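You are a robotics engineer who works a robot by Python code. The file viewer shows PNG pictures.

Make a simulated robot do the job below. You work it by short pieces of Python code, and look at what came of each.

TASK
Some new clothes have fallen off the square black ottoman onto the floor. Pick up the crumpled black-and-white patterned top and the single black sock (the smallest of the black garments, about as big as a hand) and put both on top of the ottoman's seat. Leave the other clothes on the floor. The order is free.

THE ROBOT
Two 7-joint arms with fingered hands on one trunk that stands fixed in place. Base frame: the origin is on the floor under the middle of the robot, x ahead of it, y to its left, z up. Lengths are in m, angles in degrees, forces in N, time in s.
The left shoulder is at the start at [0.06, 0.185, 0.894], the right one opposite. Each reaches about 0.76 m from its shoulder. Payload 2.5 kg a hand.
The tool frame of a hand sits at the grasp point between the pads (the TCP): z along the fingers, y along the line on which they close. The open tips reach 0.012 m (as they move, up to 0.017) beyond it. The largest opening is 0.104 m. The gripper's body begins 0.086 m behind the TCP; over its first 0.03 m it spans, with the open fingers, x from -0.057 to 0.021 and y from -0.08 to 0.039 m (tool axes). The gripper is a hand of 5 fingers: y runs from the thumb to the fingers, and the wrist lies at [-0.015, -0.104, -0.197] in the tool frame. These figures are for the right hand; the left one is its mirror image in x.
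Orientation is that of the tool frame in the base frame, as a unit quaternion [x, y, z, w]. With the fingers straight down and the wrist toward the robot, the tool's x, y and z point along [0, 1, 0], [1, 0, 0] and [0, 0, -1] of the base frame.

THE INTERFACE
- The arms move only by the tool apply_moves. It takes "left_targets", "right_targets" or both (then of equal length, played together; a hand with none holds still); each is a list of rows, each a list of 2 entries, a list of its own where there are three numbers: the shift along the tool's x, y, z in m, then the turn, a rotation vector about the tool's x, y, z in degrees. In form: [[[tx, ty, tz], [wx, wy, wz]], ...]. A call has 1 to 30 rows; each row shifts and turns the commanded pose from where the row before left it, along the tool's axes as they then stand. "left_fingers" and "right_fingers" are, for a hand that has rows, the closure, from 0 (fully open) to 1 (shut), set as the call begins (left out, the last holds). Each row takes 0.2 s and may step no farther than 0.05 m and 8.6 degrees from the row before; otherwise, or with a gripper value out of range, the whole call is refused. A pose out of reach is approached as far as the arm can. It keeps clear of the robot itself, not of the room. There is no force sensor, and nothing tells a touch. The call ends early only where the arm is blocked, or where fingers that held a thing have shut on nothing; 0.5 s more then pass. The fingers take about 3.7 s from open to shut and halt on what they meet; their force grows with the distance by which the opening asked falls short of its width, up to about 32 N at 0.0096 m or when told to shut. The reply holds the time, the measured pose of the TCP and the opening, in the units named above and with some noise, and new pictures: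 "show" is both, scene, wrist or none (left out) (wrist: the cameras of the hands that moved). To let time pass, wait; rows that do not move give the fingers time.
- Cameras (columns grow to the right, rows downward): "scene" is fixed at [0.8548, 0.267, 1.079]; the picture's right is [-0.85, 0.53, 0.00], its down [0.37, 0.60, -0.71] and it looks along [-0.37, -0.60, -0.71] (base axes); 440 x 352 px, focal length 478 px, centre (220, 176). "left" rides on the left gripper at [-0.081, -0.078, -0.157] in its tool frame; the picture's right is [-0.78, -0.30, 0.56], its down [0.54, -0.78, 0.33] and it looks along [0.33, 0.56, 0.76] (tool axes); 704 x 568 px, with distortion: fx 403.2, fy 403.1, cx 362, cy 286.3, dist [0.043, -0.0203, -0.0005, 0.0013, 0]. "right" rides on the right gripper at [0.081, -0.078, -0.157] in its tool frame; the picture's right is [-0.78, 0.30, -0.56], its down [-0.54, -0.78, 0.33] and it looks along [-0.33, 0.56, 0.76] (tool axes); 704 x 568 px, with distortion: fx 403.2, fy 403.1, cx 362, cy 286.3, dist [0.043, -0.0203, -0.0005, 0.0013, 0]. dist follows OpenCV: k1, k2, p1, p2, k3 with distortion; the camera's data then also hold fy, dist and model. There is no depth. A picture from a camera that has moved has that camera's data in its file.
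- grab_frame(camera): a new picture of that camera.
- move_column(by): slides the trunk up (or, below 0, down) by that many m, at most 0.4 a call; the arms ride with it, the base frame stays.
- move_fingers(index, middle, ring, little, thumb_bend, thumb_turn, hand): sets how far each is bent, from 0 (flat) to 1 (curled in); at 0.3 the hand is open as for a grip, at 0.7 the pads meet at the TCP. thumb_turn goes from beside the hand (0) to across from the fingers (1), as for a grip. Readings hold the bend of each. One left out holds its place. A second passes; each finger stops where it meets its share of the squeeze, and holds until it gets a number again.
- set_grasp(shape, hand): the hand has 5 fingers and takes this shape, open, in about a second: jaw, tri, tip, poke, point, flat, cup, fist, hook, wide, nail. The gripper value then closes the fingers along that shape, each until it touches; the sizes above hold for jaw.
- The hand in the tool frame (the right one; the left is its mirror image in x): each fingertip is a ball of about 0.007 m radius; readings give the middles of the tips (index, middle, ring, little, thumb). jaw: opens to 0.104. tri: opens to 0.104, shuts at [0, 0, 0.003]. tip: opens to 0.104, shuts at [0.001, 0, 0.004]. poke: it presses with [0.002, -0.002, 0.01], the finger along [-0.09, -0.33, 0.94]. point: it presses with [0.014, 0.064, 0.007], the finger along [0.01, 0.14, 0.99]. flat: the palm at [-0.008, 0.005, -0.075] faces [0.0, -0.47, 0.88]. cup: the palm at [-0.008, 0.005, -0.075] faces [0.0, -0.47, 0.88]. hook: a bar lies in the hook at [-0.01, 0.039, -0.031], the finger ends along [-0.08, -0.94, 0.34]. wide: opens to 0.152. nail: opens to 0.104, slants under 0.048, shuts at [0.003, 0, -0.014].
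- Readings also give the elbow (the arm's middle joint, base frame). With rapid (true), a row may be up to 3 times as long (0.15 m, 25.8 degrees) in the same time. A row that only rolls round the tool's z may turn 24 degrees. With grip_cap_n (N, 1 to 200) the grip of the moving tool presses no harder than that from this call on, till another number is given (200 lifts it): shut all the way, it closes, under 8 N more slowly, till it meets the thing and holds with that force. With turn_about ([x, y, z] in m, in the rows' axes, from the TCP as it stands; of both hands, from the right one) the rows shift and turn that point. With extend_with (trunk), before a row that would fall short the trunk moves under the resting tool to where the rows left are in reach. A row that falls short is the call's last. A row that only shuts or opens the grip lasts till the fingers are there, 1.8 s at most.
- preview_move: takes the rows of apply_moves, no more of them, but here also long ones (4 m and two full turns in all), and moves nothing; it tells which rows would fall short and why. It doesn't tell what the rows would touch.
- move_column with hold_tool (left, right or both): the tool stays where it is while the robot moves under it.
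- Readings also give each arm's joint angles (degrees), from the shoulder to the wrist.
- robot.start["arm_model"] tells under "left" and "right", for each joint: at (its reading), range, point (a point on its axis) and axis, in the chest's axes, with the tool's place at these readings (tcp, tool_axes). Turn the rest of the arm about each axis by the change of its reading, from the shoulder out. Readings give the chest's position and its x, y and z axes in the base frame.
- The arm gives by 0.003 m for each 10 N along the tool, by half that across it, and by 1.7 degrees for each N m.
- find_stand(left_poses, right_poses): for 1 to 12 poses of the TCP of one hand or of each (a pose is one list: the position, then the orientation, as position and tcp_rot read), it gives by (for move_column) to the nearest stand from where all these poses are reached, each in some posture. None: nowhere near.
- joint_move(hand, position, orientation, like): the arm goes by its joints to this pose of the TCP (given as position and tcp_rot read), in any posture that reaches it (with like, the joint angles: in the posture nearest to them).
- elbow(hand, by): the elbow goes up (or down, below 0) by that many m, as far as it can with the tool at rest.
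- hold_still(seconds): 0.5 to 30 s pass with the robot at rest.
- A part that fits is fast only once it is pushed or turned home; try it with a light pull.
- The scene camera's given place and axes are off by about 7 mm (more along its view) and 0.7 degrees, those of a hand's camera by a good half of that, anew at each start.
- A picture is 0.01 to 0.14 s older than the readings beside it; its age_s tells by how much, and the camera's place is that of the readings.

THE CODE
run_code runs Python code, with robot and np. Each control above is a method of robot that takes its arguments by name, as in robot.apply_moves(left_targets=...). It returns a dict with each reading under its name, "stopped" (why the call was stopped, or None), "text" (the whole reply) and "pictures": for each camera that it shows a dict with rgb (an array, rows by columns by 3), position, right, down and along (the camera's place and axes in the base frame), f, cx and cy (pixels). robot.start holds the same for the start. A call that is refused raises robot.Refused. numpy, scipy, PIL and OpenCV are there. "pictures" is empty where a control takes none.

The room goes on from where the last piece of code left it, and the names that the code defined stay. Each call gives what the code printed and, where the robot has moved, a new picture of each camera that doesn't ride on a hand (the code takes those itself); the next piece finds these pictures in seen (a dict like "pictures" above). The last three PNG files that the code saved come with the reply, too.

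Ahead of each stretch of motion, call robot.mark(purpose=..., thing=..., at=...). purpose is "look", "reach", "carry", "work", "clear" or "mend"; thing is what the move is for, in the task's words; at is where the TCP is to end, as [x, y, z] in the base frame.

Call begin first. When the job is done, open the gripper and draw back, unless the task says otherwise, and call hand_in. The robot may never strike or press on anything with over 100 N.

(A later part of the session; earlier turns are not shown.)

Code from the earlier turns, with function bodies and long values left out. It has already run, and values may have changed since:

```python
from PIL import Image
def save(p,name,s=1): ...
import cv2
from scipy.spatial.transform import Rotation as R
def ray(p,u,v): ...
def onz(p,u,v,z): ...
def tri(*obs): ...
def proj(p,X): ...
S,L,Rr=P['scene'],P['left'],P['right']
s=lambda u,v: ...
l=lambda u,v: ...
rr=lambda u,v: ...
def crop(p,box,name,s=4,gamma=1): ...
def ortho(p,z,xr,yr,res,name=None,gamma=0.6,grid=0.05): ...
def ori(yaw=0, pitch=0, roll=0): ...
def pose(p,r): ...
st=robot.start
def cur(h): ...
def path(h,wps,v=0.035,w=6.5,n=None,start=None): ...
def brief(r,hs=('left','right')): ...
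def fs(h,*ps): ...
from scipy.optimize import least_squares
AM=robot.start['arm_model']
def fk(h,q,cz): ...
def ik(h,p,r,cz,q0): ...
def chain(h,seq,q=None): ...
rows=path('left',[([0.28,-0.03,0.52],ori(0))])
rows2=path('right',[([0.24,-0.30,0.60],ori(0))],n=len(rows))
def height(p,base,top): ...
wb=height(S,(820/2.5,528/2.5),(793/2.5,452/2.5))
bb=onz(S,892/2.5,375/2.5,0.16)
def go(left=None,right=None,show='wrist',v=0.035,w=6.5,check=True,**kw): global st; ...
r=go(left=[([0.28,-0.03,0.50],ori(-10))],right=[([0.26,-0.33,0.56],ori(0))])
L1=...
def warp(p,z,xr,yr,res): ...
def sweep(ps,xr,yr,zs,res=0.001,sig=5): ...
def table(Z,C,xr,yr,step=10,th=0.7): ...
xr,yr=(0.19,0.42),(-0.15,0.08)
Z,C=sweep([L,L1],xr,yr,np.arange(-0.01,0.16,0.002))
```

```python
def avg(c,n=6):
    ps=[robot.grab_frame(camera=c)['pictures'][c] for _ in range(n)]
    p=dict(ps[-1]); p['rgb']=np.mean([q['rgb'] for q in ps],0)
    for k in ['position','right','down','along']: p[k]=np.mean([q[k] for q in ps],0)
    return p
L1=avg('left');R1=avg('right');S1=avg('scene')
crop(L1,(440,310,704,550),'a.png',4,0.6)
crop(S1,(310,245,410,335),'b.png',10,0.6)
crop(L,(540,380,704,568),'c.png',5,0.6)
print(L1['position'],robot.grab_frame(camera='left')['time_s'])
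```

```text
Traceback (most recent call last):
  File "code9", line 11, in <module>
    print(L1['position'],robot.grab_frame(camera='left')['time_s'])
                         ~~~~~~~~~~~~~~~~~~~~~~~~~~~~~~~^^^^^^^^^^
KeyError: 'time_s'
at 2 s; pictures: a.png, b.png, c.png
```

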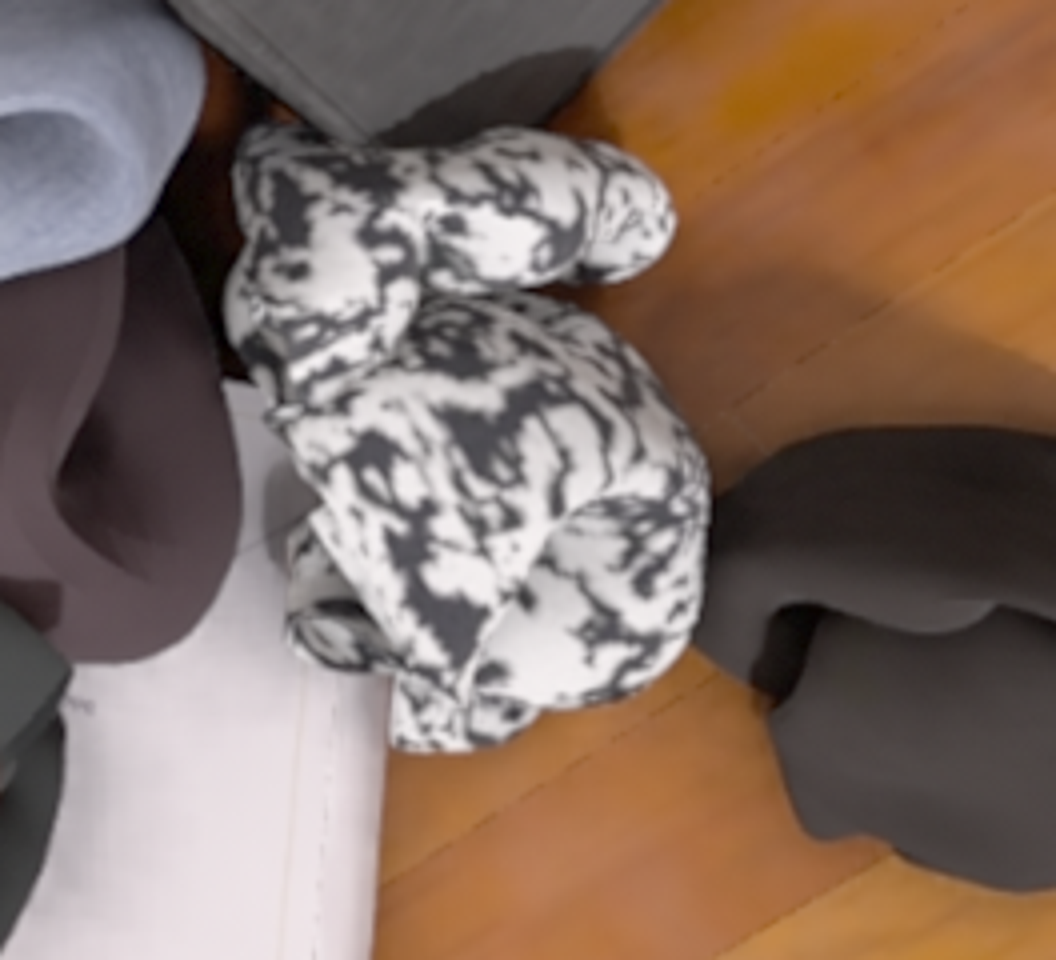

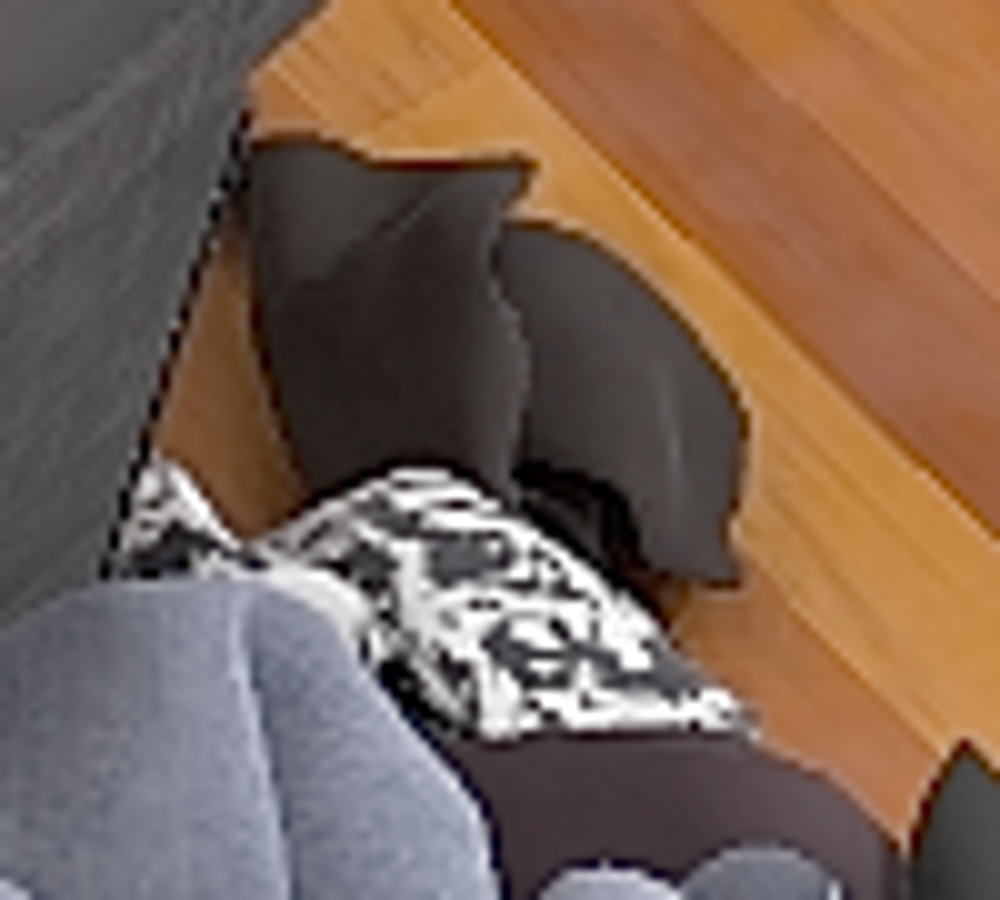

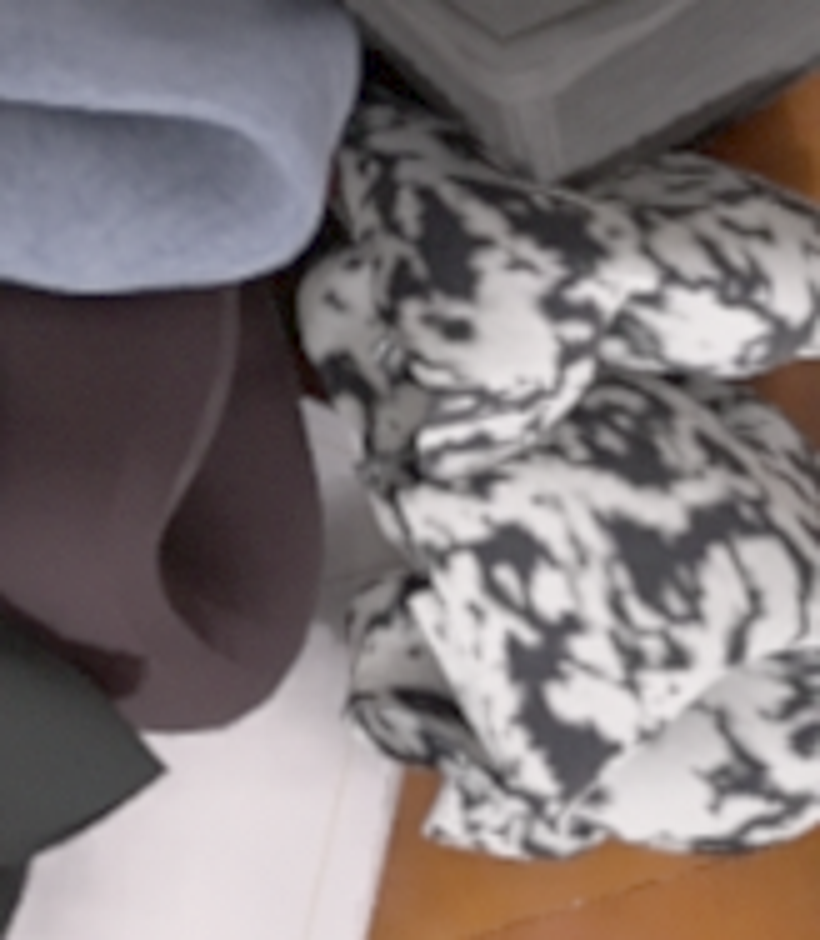

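```python
a1=lambda u,v:(L1,440+u/4,310+v/4)
c0=lambda u,v:(L,540+u/5,380+v/5)
b1=lambda u,v:(S1,310+u/10,245+v/10)
print('plum',tri(a1(240,490),c0(320,520)),tri(a1(120,660),c0(175,730)),tri(a1(205,610),c0(280,680)))
print('sock corner',tri(a1(805,830),b1(740,580)),tri(a1(795,605),b1(520,465)), tri(a1(990,605),b1(497,270)))
print('sock R1', tri((R1,32/1.5,686/1.5),b1(250,142)))
def oT(yaw,tilt): return R.from_euler('z',yaw+90,degrees=True)*R.from_euler('y',-tilt,degrees=True)*ori(-90)
RT=oT(-98,25); print(RT.as_matrix())
G=np.array([0.278,-0.038,0.068]); H=G-0.13*RT.apply([0,0,1]); print(H)
q=np.array(st['left_joint angles'])
for p,r_,cz in [(H+[0,0,0.22],RT,0.894),(G,RT,0.674),(H+[0,0,0.1],RT,0.674),([0.3,-0.06,0.52],RT,0.85),([0.52,-0.16,0.46],RT,0.85)]:
    q,e,er,pts=ik('left',np.array(p),r_,cz,q); print(p,e.round(3),er.round(1),q.round(0),pts[3].round(2),pts[5].round(2))
rows=path('left',[(H+[0,0,0.22],RT)]); print(len(rows)); print(robot.preview_move(left_targets=rows)['text'])
rows+=path('left',[(G+[0,0,0.22],RT)],start=(H+[0,0,0.22],RT));print(robot.preview_move(left_targets=rows)['text'])
```

```text
plum (array([0.3068, 0.0228, 0.1019]), [0.0028, 0.0028]) (array([0.2774, 0.0727, 0.1523]), [0.0001, 0.0001]) (array([0.2788, 0.0471, 0.1342]), [0.001, 0.001])
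sock corner (array([ 0.1661, -0.039 , -0.0076]), [0.0079, 0.0079]) (array([ 0.2117, -0.082 ,  0.0259]), [0.007, 0.007]) (array([ 0.1879, -0.1212,  0.0432]), [0.0065, 0.0065])
sock R1 (array([ 0.1803, -0.2088, -0.0107]), [0.0068, 0.0068])
[[ 0.8975 -0.1392  0.4185]
 [-0.1261 -0.9903 -0.0588]
 [ 0.4226  0.     -0.9063]]
[ 0.2236 -0.0304  0.1858]
[ 0.2236 -0.0304  0.4058] 0.0 0.0 [ 27.  35. -98. 110.  -4. -34.   1.] [0.16 0.33 0.69] [0.17 0.08 0.59]
[ 0.278 -0.038  0.068] 0.0 0.0 [ 24.  19. -95.  67.  -3.  -8.  -1.] [0.16 0.25 0.43] [0.22 0.08 0.25]
[ 0.2236 -0.0304  0.2858] 0.0 0.0 [ 37.  39. -99. 132.   6. -51.   0.] [0.19 0.34 0.5 ] [0.17 0.08 0.47]
[0.3, -0.06, 0.52] 0.0 0.0 [ 53.  33. -91. 128.  31. -54.  -5.] [0.25 0.31 0.71] [0.25 0.05 0.71]
[0.52, -0.16, 0.46] 0.0 0.0 [ 55.  -8. -68.  41.  71. -41. -72.] [0.28 0.13 0.7 ] [ 0.47 -0.05  0.65]
16
every row is in reach
left fingertips at the last pose, as now bent (base frame): [[0.212, -0.087, 0.401], [0.227, -0.09, 0.407], [0.241, -0.093, 0.418], [0.247, -0.091, 0.442], [0.233, 0.028, 0.404]]
every row is in reach
left fingertips at the last pose, as now bent (base frame): [[0.266, -0.095, 0.283], [0.282, -0.098, 0.29], [0.295, -0.101, 0.3], [0.301, -0.099, 0.324], [0.288, 0.021, 0.287]]
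at 2 s; pictures: scene
```

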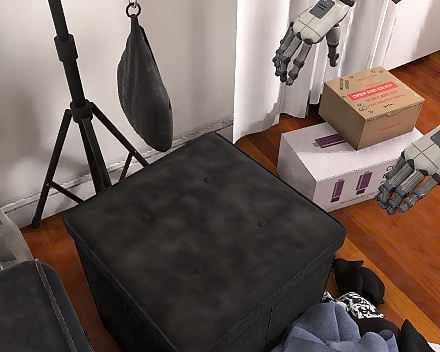

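```python
H=G-0.14*RT.apply([0,0,1])
robot.mark(purpose='reach',thing='black-and-white patterned top',at=H.tolist())
st=robot.set_grasp(shape='wide',hand='left'); print(st['left_fingertips'])
r=go(left=[(H+[0,0,0.22],RT)],w=7.5)
if r and not r['stopped']:
    L2=avg('left')
    st=robot.move_column(by=-0.22); brief(st)
    L3=avg('left'); R3=avg('right'); S3=avg('scene')
    crop(L2,(0,0,704,568),'a.png',1.5,0.65); crop(L3,(0,0,704,568),'b.png',1.5,0.65); crop(S3,(260,150,440,352),'c.png',5,0.65)
```

```text
[[-0.0067, 0.0817, -0.0132], [0.0108, 0.0818, -0.0119], [0.0279, 0.0791, -0.0125], [0.0451, 0.0727, -0.0334], [0.0002, -0.0828, -0.0144]]
t 6.3 stopped None chest [0.0001, -0.0005, 0.8952]
left [0.2224, -0.0307, 0.4145] [0.973, -0.07, 0.217, 0.016] w 0.1522 bend [0.14, 0.16, 0.13, 0.0, 0.0, 1.0] q [26.2, 36.3, -97.4, 112.0, -2.9, -35.3, -0.9] elb [0.1596, 0.3308, 0.6881]
t 9.6 stopped None chest [0.0007, -0.0008, 0.674]
left [0.2214, -0.0293, 0.1945] [0.974, -0.069, 0.216, 0.017] w 0.1522 bend [0.14, 0.16, 0.13, 0.0, 0.0, 1.0] q [26.8, 36.4, -98.1, 112.2, -3.3, -35.3, 0.0] elb [0.1601, 0.3294, 0.4668]
right [0.2606, -0.3307, 0.3397] [0.707, 0.707, 0.0, 0.0] w 0.1036 bend [0.3, 0.3, 0.3, 0.3, 0.3, 0.97] q [-52.1, 32.6, 38.0, 137.0, 47.0, -58.4, 2.6] elb [-0.1039, -0.3422, 0.5249]
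at 10 s; pictures: scene, a.png, b.png, c.png
```

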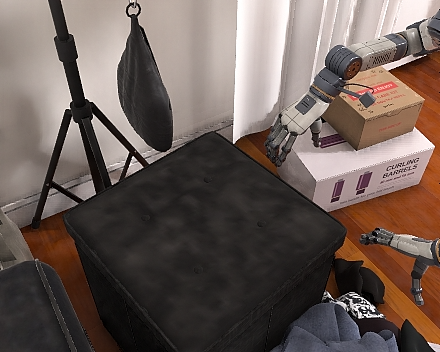

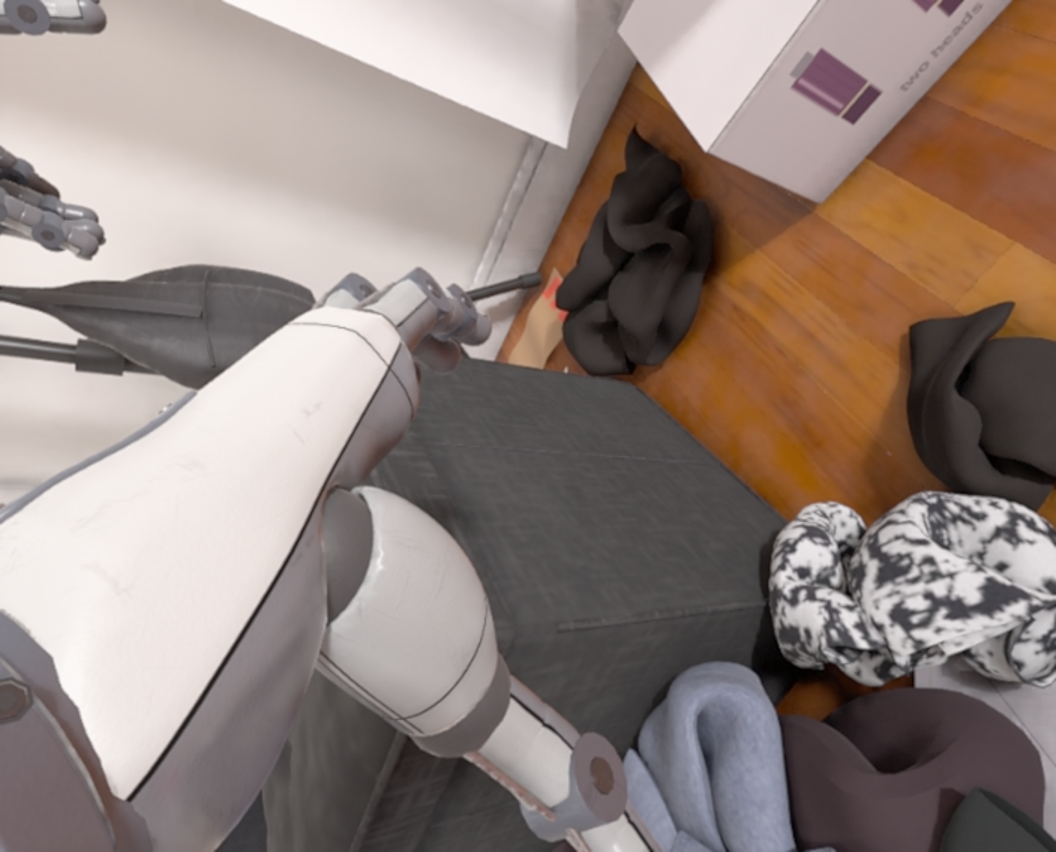

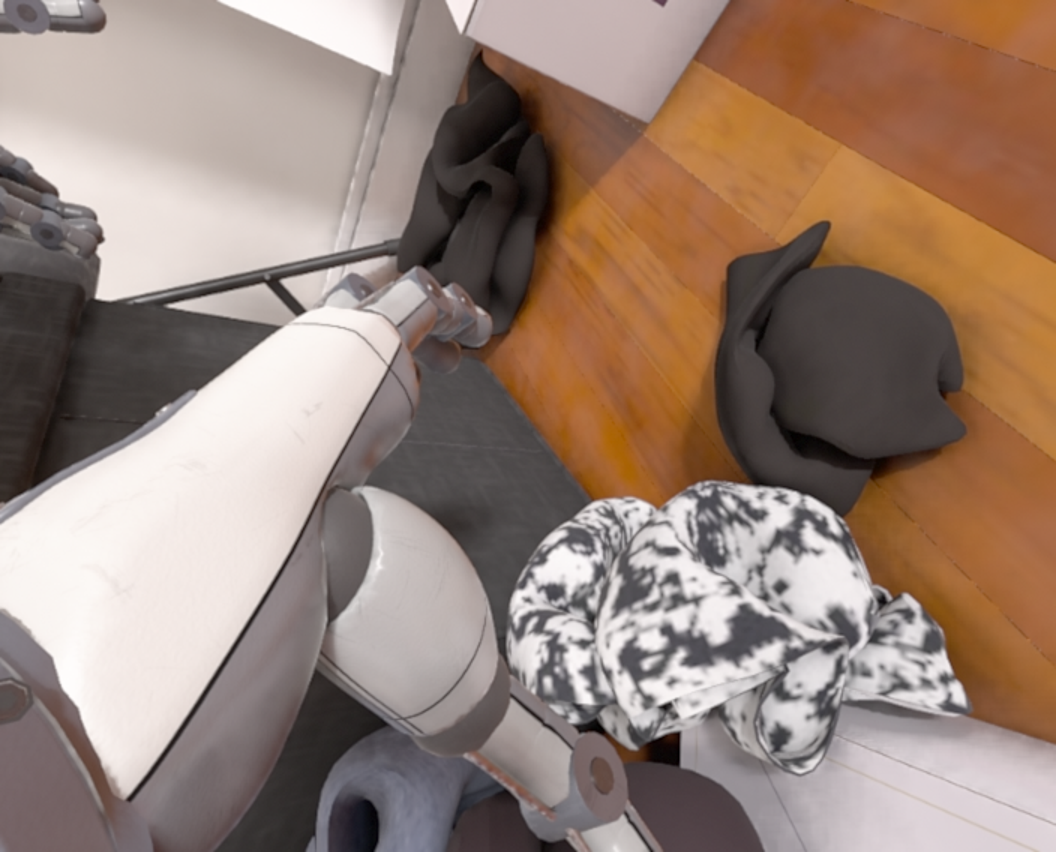

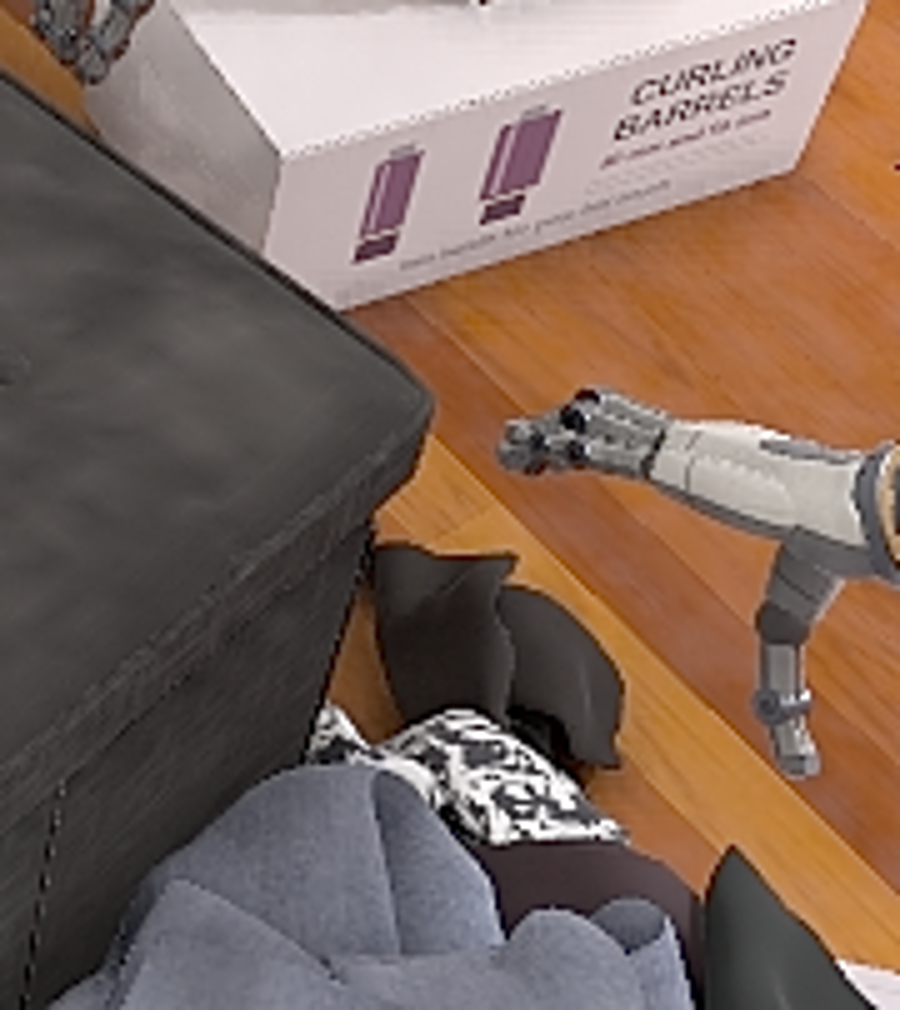

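```python
xr,yr=(0.19,0.40),(-0.14,0.07)
Z,C=sweep([L1,L2,L3],xr,yr,np.arange(-0.01,0.16,0.002),sig=4); table(Z,C,xr,yr,th=0.6)
l2=lambda u,v:(L2,u/1.5,v/1.5); l3=lambda u,v:(L3,u/1.5,v/1.5)
print('sock tip',tri(l2(1013,303),l3(829,222),b1(535,160)),tri(l2(1013,303),l3(829,222)))
print('sock c2',tri(l2(912,324),l3(730,262)))
print('sock c3',tri(a1(805,830),l3(966,434)))
print('sock ridge',tri(l2(981,425),l3(774,385),a1(930,632)))
print('sock hole',tri(l2(990,460),l3(790,432),a1(800,604)))
print('plum',tri(l2(893,772),a1(58,490)))
ims=[ortho(p,0.08,(0.18,0.42),(-0.16,0.12),0.0006,grid=0.02) for p in (L,L1,L2,L3)]
Image.fromarray(np.vstack([np.hstack(ims[:2]),np.hstack(ims[2:])])).save('a.png')
ims=[ortho(p,0.025,(0.08,0.28),(-0.24,0.0),0.0005,grid=0.02) for p in (S3,L1,L2,L3)]
Image.fromarray(np.vstack([np.hstack(ims[:2]),np.hstack(ims[2:])])).save('b.png')
```

```text
70   60   50   40   30   20   10    0  -10  -20  -30  -40  -50  -60  -70  -80  -90 -100 -110 -120 -130 -140
 400    .    .    .    .    .    .    .    .   24   18    .   96    .    .  156    .    .    .    .    .    .    .
 390    .    .    .    2    .    .    .    .   42   48    .  100    .    .  128    .    .    .    .    .    .    .
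 380    .    .    .   12    .    .    .    .   52    .  106    .    .    .  150    .    .    .    .    .    .    .
 370    .    .    .   20    .    .    .    .   82   88    .    .    .    .    .    .    .    .    .    .  114    .
 360    .    .    .   18    .    .  104   88   90    0    .    .  102  134    .   62    .    .    .    .    .    .
 350    .    .    .    .    .    .   92   94   94    .    .    .  140  140  140  130  128    .    .    .    .    .
 340    .    .    .    .    .    .   74   96    .    .    .  144  142  142  140  134    .    .    .   98    .    .
 330    .    .    .    .  152    .    .    .    .    .  148  146  142  138  136  108    .    .    .   98    .    .
 320    .    .    .  152  158    .    .    .    .  134  132  140  138    .   98   98  116    .  104    .   70   64
 310    .    .    .  158  102   80    .    .  124  124  124  120  118    .    .   98  108  104    .   40   44   42
 300    .    .    .  104  106   90   90    .  124  124  124  120  116    .    .    .    .    .    .   38   42    8
 290    .    .  108  104   94    .   88  118  122  122  120  118  114    .    .    .    .    .    .   40   24    4
 280    .    .  110   98   96    .  110  116  116  118  118  116  112  108    .    .    .    .    .    .    .    4
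 270    .    .    .    .    .   96  106  110  112  114  112  112  110  104    .    .   64    .    .    .    4    4
 260    .    .    .    .    .  100  102  104  106  108  108  110  108  102   92    .   66    .    .    .    .  156
 250    .    .    .    .    .   68  100  102  100  102  104  102   68   90   86   76   60    .   22   18   14    8
 240    .    .    .    .    .    .   96   94   96   64   64   64   68   70   72   14   32   28   26   26   26   24
 230    .    .    .    .    .    .    .   64   64   62   64   64   64   68   68   44    .    .    .   28   26   24
 220    .    .    .    .    .    .    .    .   52   54   58   58   56   56   54   52   50   48    .    .    .   28
 210    .    .    .    .    .    .    .    .   58   52   50   50   52   52   40   42   56   56   50    .    .    .
 200    .    .    .    .    .    .    .    .    .    .    .    .   56   50   42   48   52   64   60   52    .    .
 190    .    .    .    .    .    .    .    .    .    .    .   66   66   48   50   52   52   58   64   58   48    .
sock tip (array([ 0.1262, -0.1646, -0.0035]), [0.0038, 0.003, 0.0014]) (array([ 0.1238, -0.1509,  0.0192]), [0.0005, 0.0005])
sock c2 (array([ 0.1731, -0.2007,  0.0092]), [0.0001, 0.0001])
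sock c3 (array([ 0.1619, -0.034 ,  0.0071]), [0.0006, 0.0006])
sock ridge (array([ 0.1895, -0.0966,  0.0478]), [0.0022, 0.0017, 0.0037])
sock hole (array([ 0.2065, -0.0781,  0.0375]), [0.0003, 0.0013, 0.0011])
plum (array([0.3145, 0.0492, 0.1895]), [0.0004, 0.0004])
at 10 s; pictures: a.png, b.png
```

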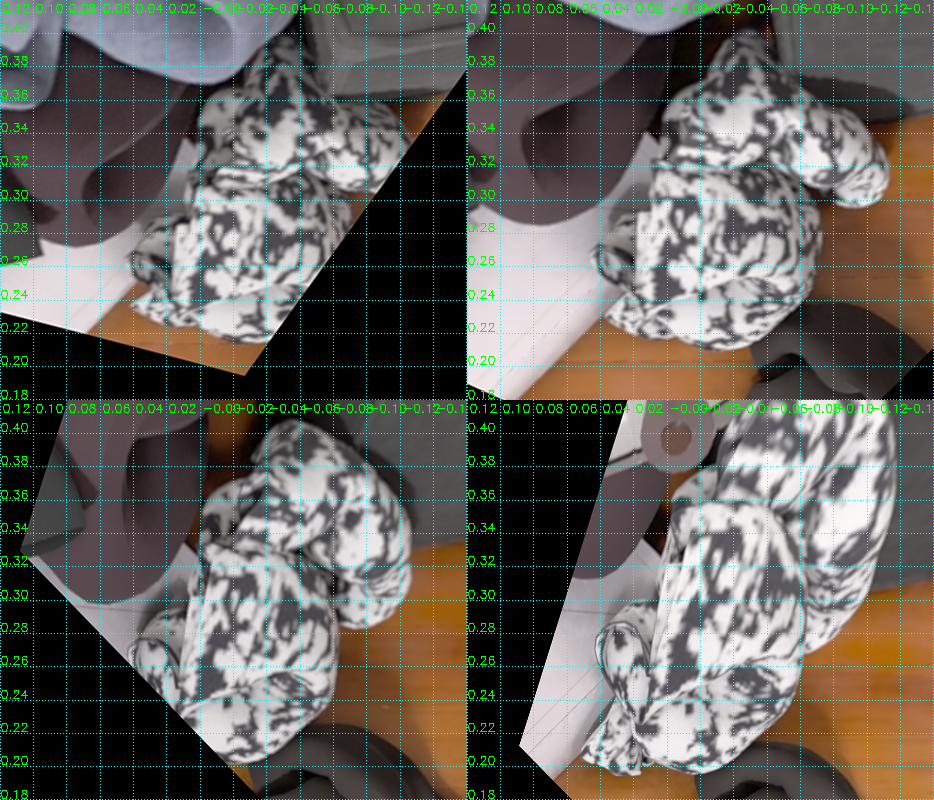

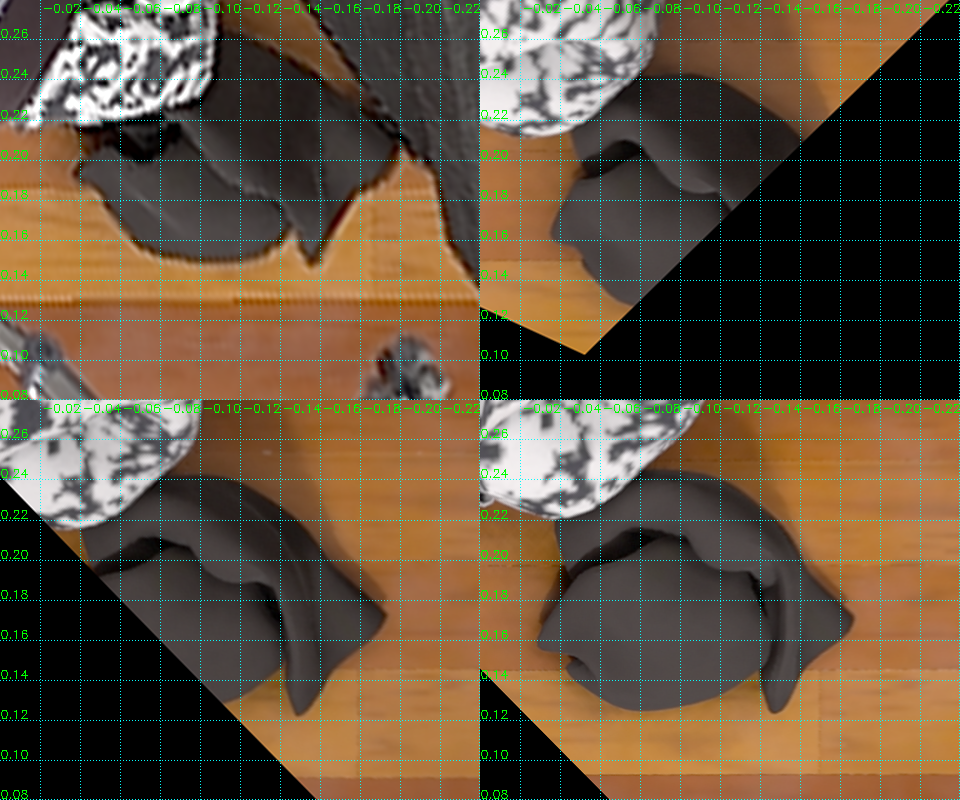

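```python
G=np.array([0.274,-0.037,0.070])
robot.mark(purpose='reach',thing='black-and-white patterned top',at=G.tolist())
r=go(left=[(G,RT)],v=0.022,left_fingers=0.08)
print(st['left_fingertips'])
L4=avg('left'); S4=avg('scene')
crop(L4,(0,0,704,568),'a.png',1.5,0.65); crop(S4,(290,200,440,352),'c.png',6,0.65)
```

```text
t 11.8 stopped None chest [0.0006, -0.0008, 0.6741]
left [0.2736, -0.0369, 0.0699] [0.974, -0.069, 0.217, 0.011] w 0.1404 bend [0.19, 0.2, 0.17, 0.05, 0.0, 1.0] q [23.5, 19.7, -94.9, 68.7, -4.9, -9.4, 0.3] elb [0.1629, 0.2577, 0.4333]
[[-0.0062, 0.0772, -0.0096], [0.0115, 0.077, -0.0084], [0.0283, 0.0781, -0.0119], [0.0443, 0.0745, -0.0333], [0.0005, -0.0778, -0.0099]]
at 12 s; pictures: scene, a.png, c.png
```

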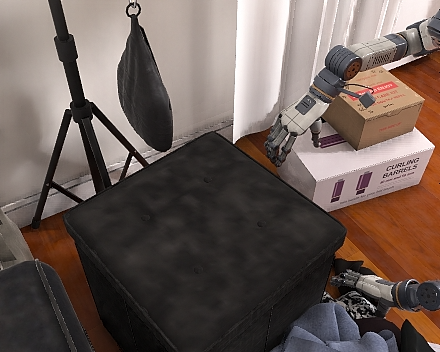

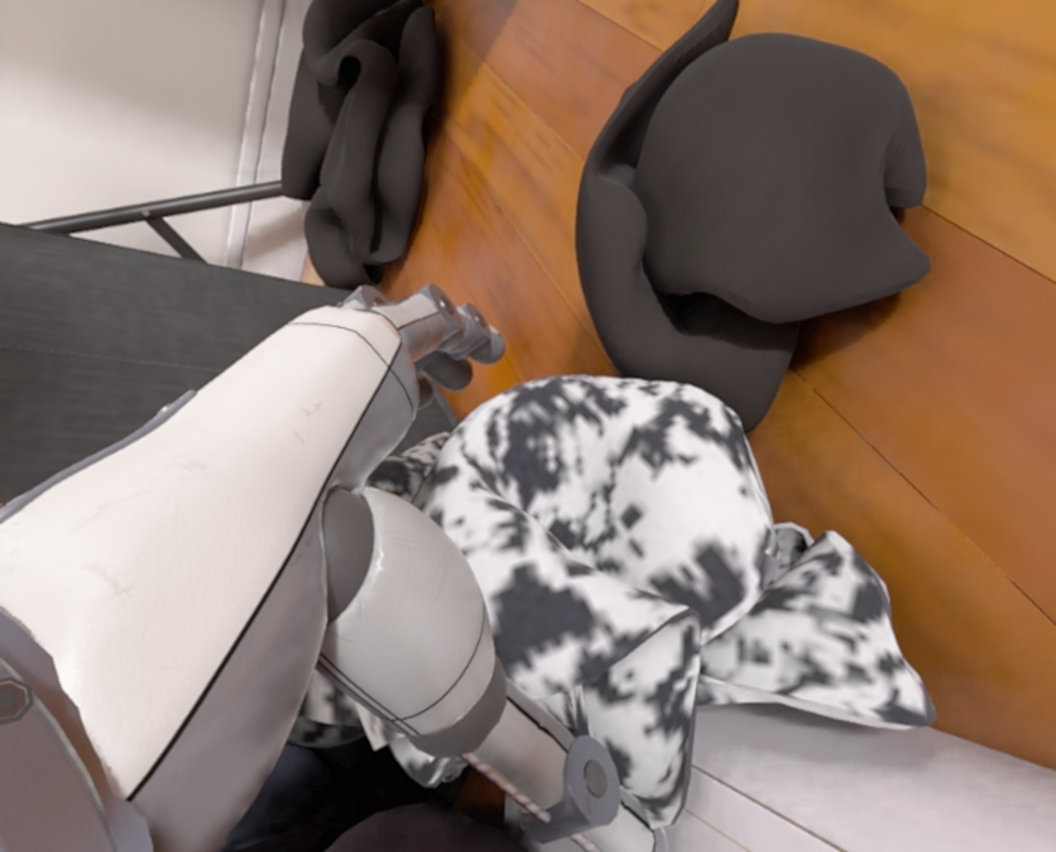

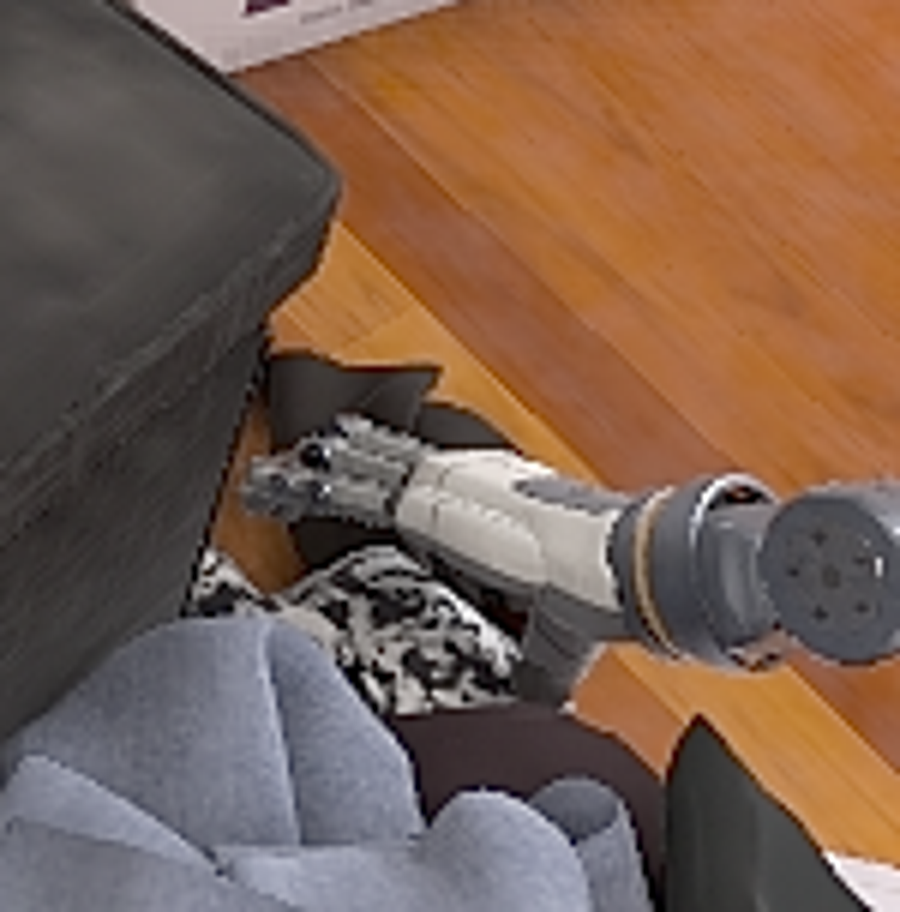

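```python
Z0=[[0,0,0],[0,0,0]]
G2=G+RT.apply([0,0,0.01])
robot.mark(purpose='reach',thing='black-and-white patterned top',at=G2.tolist())
st=robot.apply_moves(left_targets=[[[0,0,0.006],[0,0,0]],[[0,0,0.004],[0,0,0]]]+[Z0]*7,left_fingers=1.0,grip_cap_n=20)
brief(st,['left']); print(st['left_fingertips'])
L5=avg('left',2); S5=avg('scene',2)
crop(L5,(0,0,704,568),'a.png',1.5,0.65); crop(S5,(290,200,440,352),'c.png',6,0.65)
```

```text
t 14.2 stopped None chest [0.0005, -0.0008, 0.674]
left [0.276, -0.0399, 0.0648] [0.974, -0.069, 0.218, 0.0] w 0.1106 bend [0.41, 0.41, 0.44, 0.33, 0.0, 1.0] q [23.5, 17.9, -95.0, 66.7, -4.7, -10.4, 0.3] elb [0.1628, 0.2509, 0.431]
[[-0.0059, 0.0452, 0.004], [0.0117, 0.0445, 0.0043], [0.0265, 0.0418, 0.0003], [0.0425, 0.0548, -0.0178], [0.0004, -0.0811, -0.0114]]
at 15 s; pictures: scene, a.png, c.png
```

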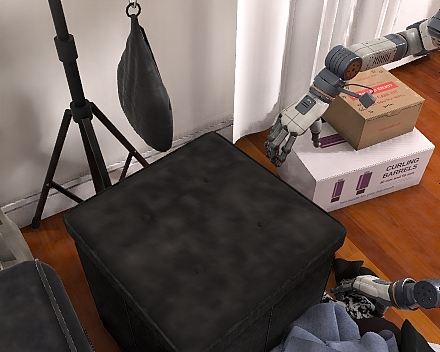

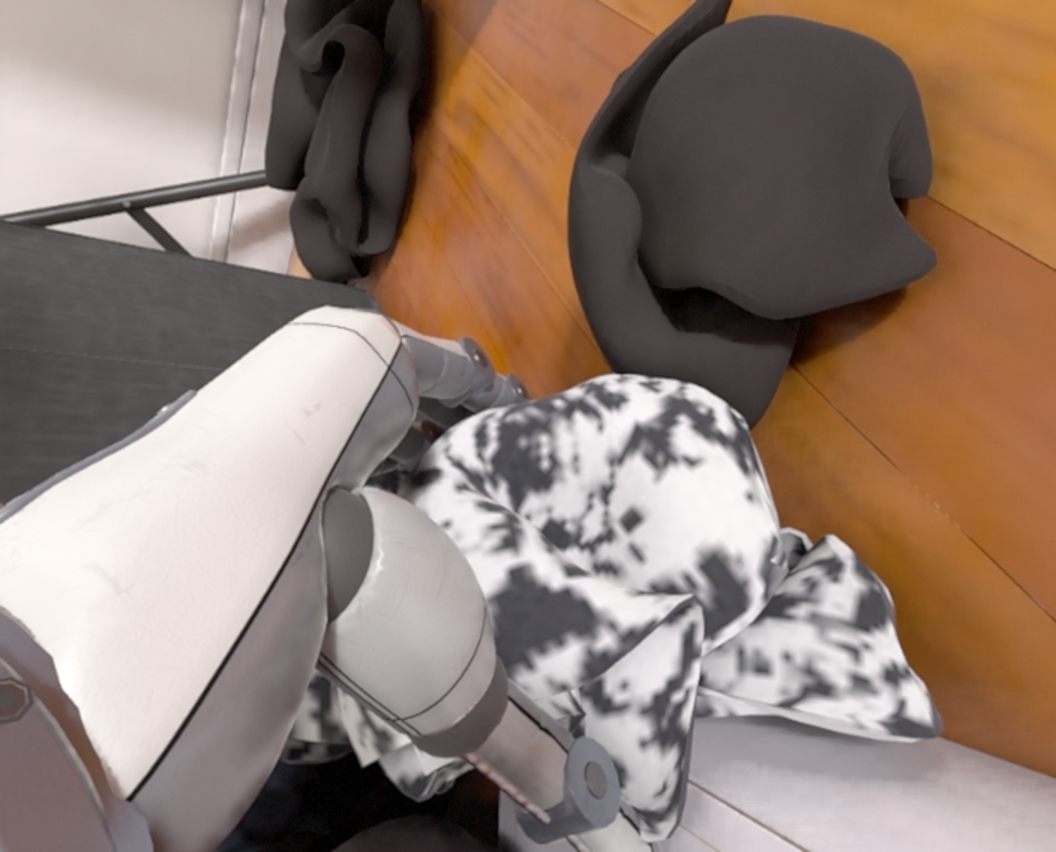

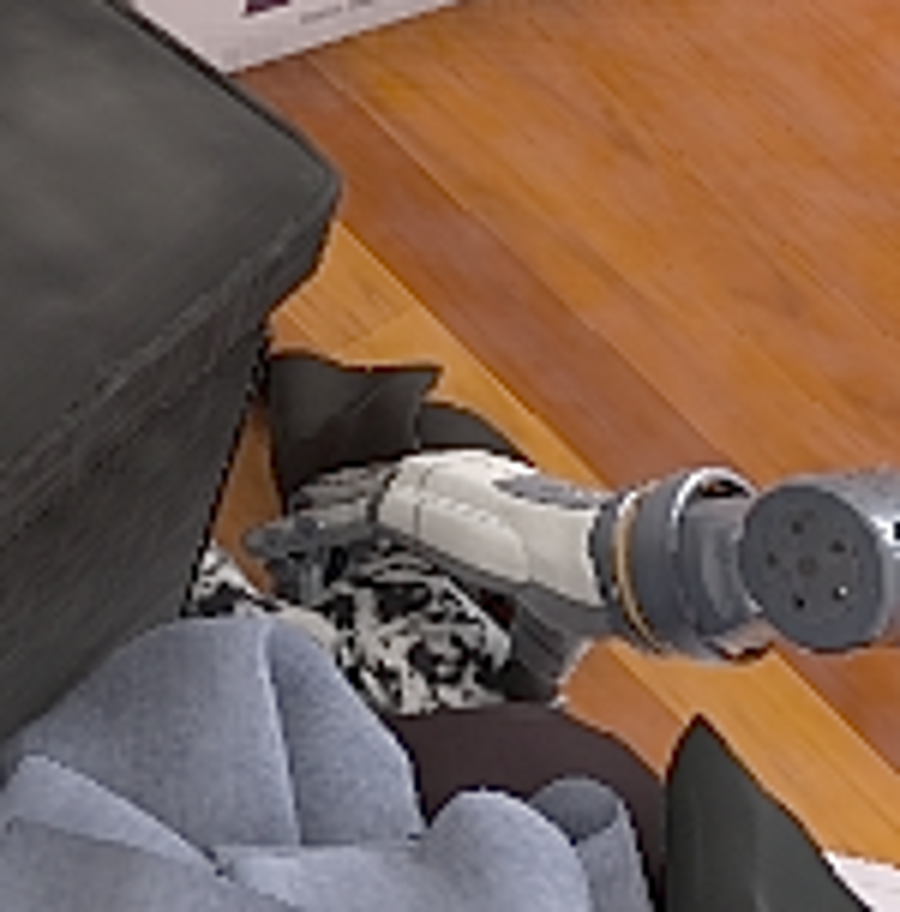

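```python
robot.mark(purpose='carry',thing='black-and-white patterned top',at=(G2+[0,0,0.009]).tolist())
up=RT.inv().apply([0,0,1])
st=robot.apply_moves(left_targets=[[(up*0.003).tolist(),[0,0,0]]]*3+[Z0]*2)
brief(st,['left']); print(st['left_fingertips'])
L5=avg('left',2); S5=avg('scene',2)
crop(L5,(0,0,704,568),'a.png',1.5,0.65); crop(S5,(290,200,440,352),'c.png',6,0.65)
```

```text
t 16.1 stopped None chest [0.0007, -0.0008, 0.674]
left [0.278, -0.0379, 0.0711] [0.974, -0.069, 0.217, 0.011] w 0.0798 bend [0.58, 0.65, 0.65, 0.57, 0.0, 1.0] q [24.3, 19.2, -95.4, 67.9, -4.2, -9.0, 0.5] elb [0.1647, 0.255, 0.4353]
[[-0.0059, 0.022, 0.0045], [0.0114, 0.0131, 0.0052], [0.0263, 0.0136, 0.0001], [0.0429, 0.0272, -0.0125], [0.0002, -0.0799, -0.0098]]
at 16 s; pictures: scene, a.png, c.png
```

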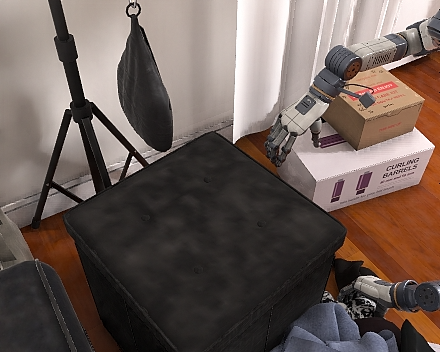

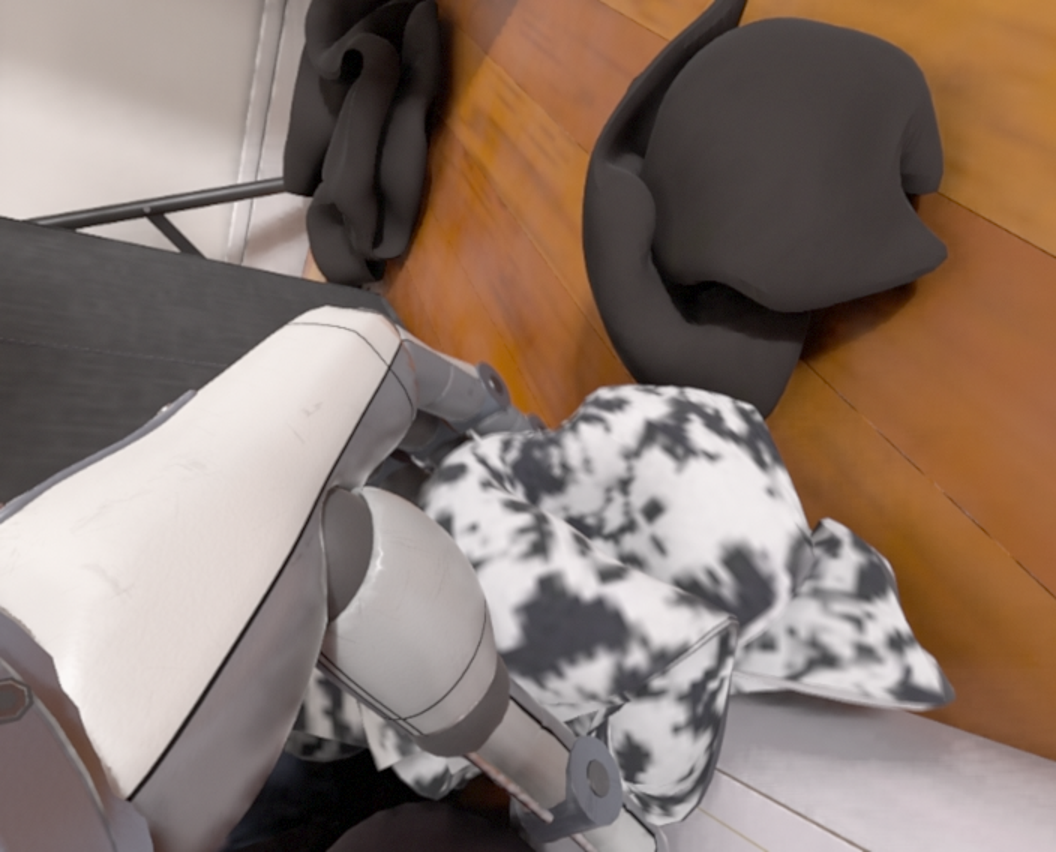

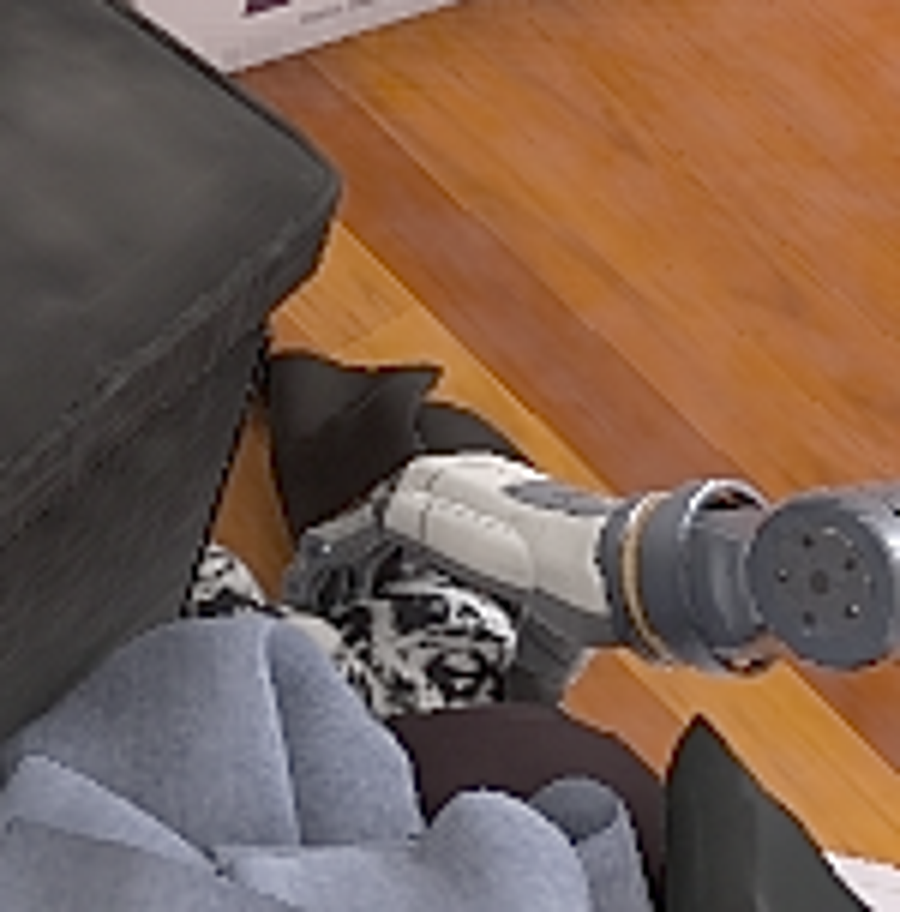

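```python
print('white corner',tri(l2(915,672),l3(681,735),a1(225,380),c0(300,400)))
ims=[ortho(p,z,(0.10,0.38),(-0.04,0.20),0.0008,grid=0.04) for z in (0.0,0.03,0.06) for p in (L,L1,L3,L4)]
Image.fromarray(np.vstack([np.hstack(ims[i*4:i*4+4]) for i in range(3)])).save('a.png')
L6=avg('left',4); crop(L6,(220,380,560,568),'b.png',3,0.5)
p,r_=cur('left'); tips=p+r_.apply(st['left_fingertips']); print(tips, proj(L6,tips))
```

```text
white corner (array([0.3356, 0.0074, 0.0746]), [0.0066, 0.0043, 0.008, 0.0032])
[[ 0.2715 -0.0592  0.0643]
 [ 0.2886 -0.0526  0.0711]
 [ 0.2997 -0.0548  0.082 ]
 [ 0.3074 -0.0698  0.1004]
 [ 0.2852  0.0417  0.0807]] [[370.0329 310.9179]
 [350.4862 342.9088]
 [322.7324 354.4748]
 [277.4687 343.2231]
 [431.1484 547.8534]]
at 19 s; pictures: a.png, b.png
```

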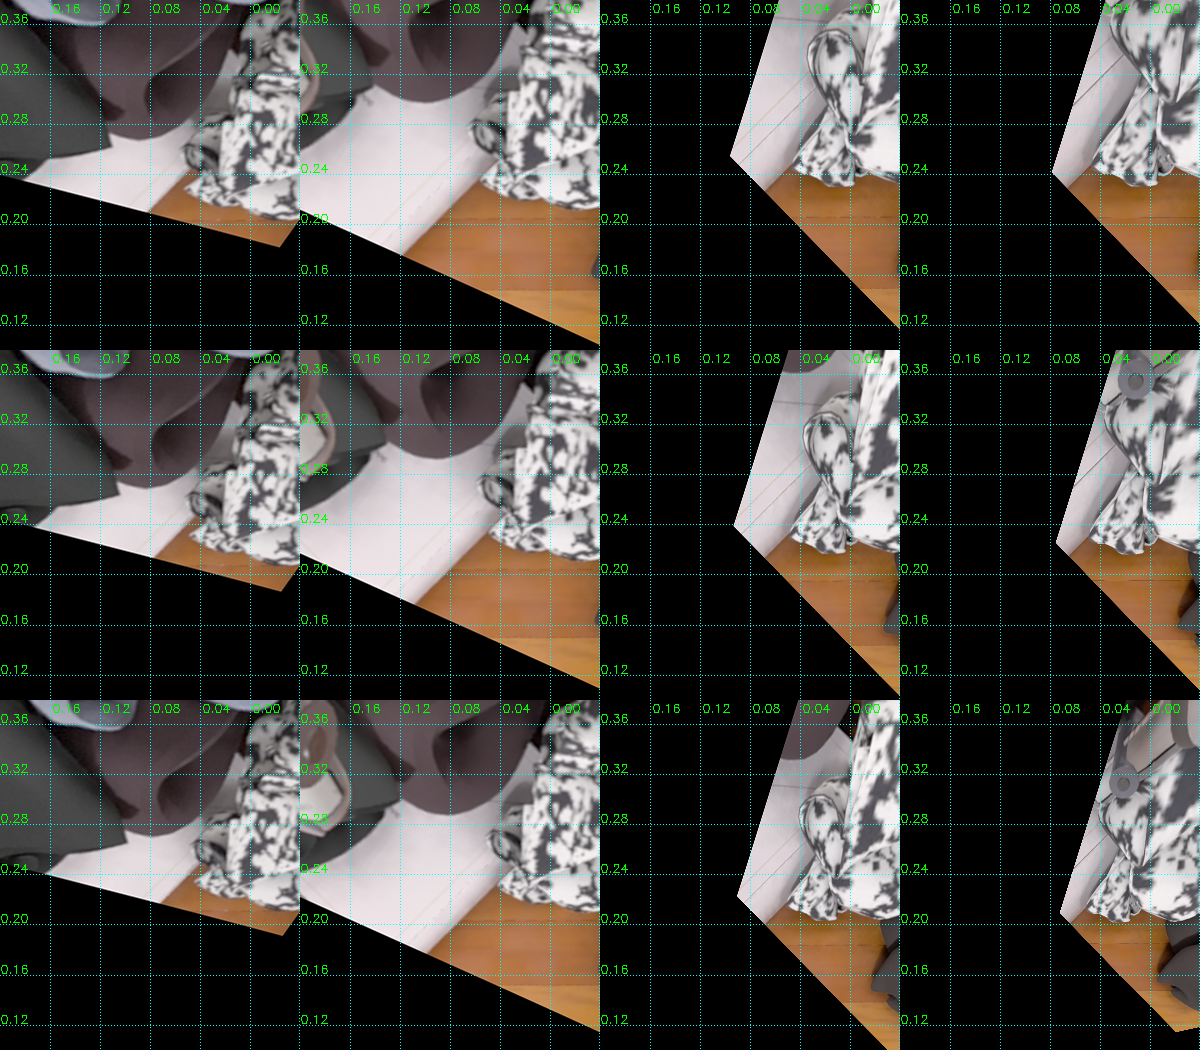

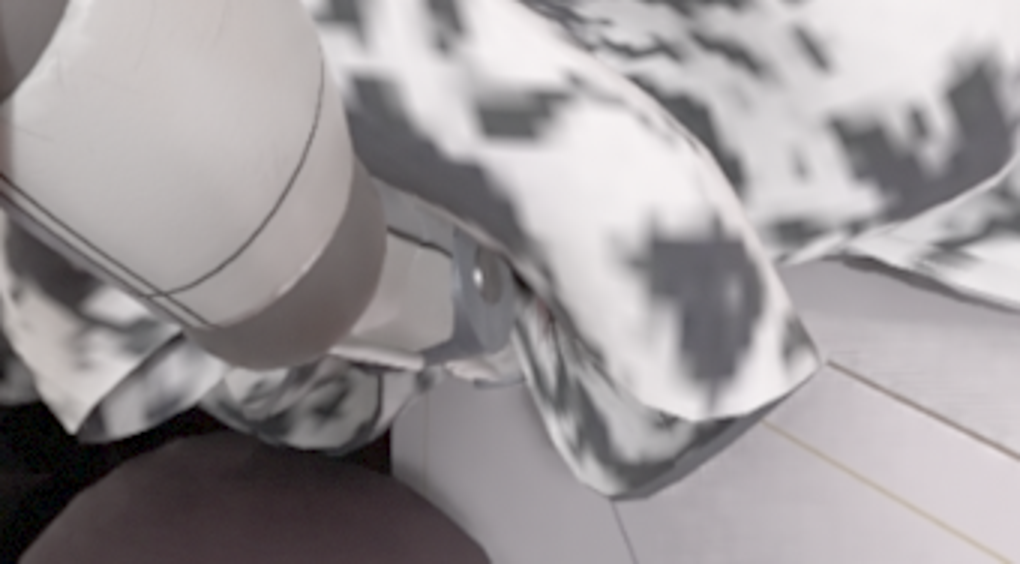

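```python
crop(avg('left',1),(0,0,704,568),'b.png',1.5,0.65)
U=np.array([0.235,-0.045,0.24])
robot.mark(purpose='carry',thing='black-and-white patterned top',at=U.tolist())
r=go(left=[([0.268,-0.043,0.115],RT),(U,RT)],v=0.018)
print(st['left_fingertips'])
L7=avg('left',2); S7=avg('scene',2)
crop(L7,(0,0,704,568),'a.png',1.5,0.65); crop(S7,(290,200,440,352),'c.png',6,0.65)
```

```text
t 21.5 stopped None chest [0.0007, -0.0008, 0.6739]
left [0.2357, -0.0458, 0.2401] [0.974, -0.066, 0.217, 0.018] w 0.0037 bend [0.74, 0.73, 0.72, 0.72, 0.58, 1.0] q [34.4, 35.0, -99.4, 119.8, 3.1, -43.4, 0.7] elb [0.1878, 0.3243, 0.4803]
[[-0.0052, -0.0093, -0.0015], [0.0105, -0.0058, 0.0012], [0.0272, 0.0006, -0.0005], [0.0413, 0.0028, -0.0112], [-0.0011, -0.0245, 0.0033]]
at 22 s; pictures: scene, b.png, a.png, c.png
```

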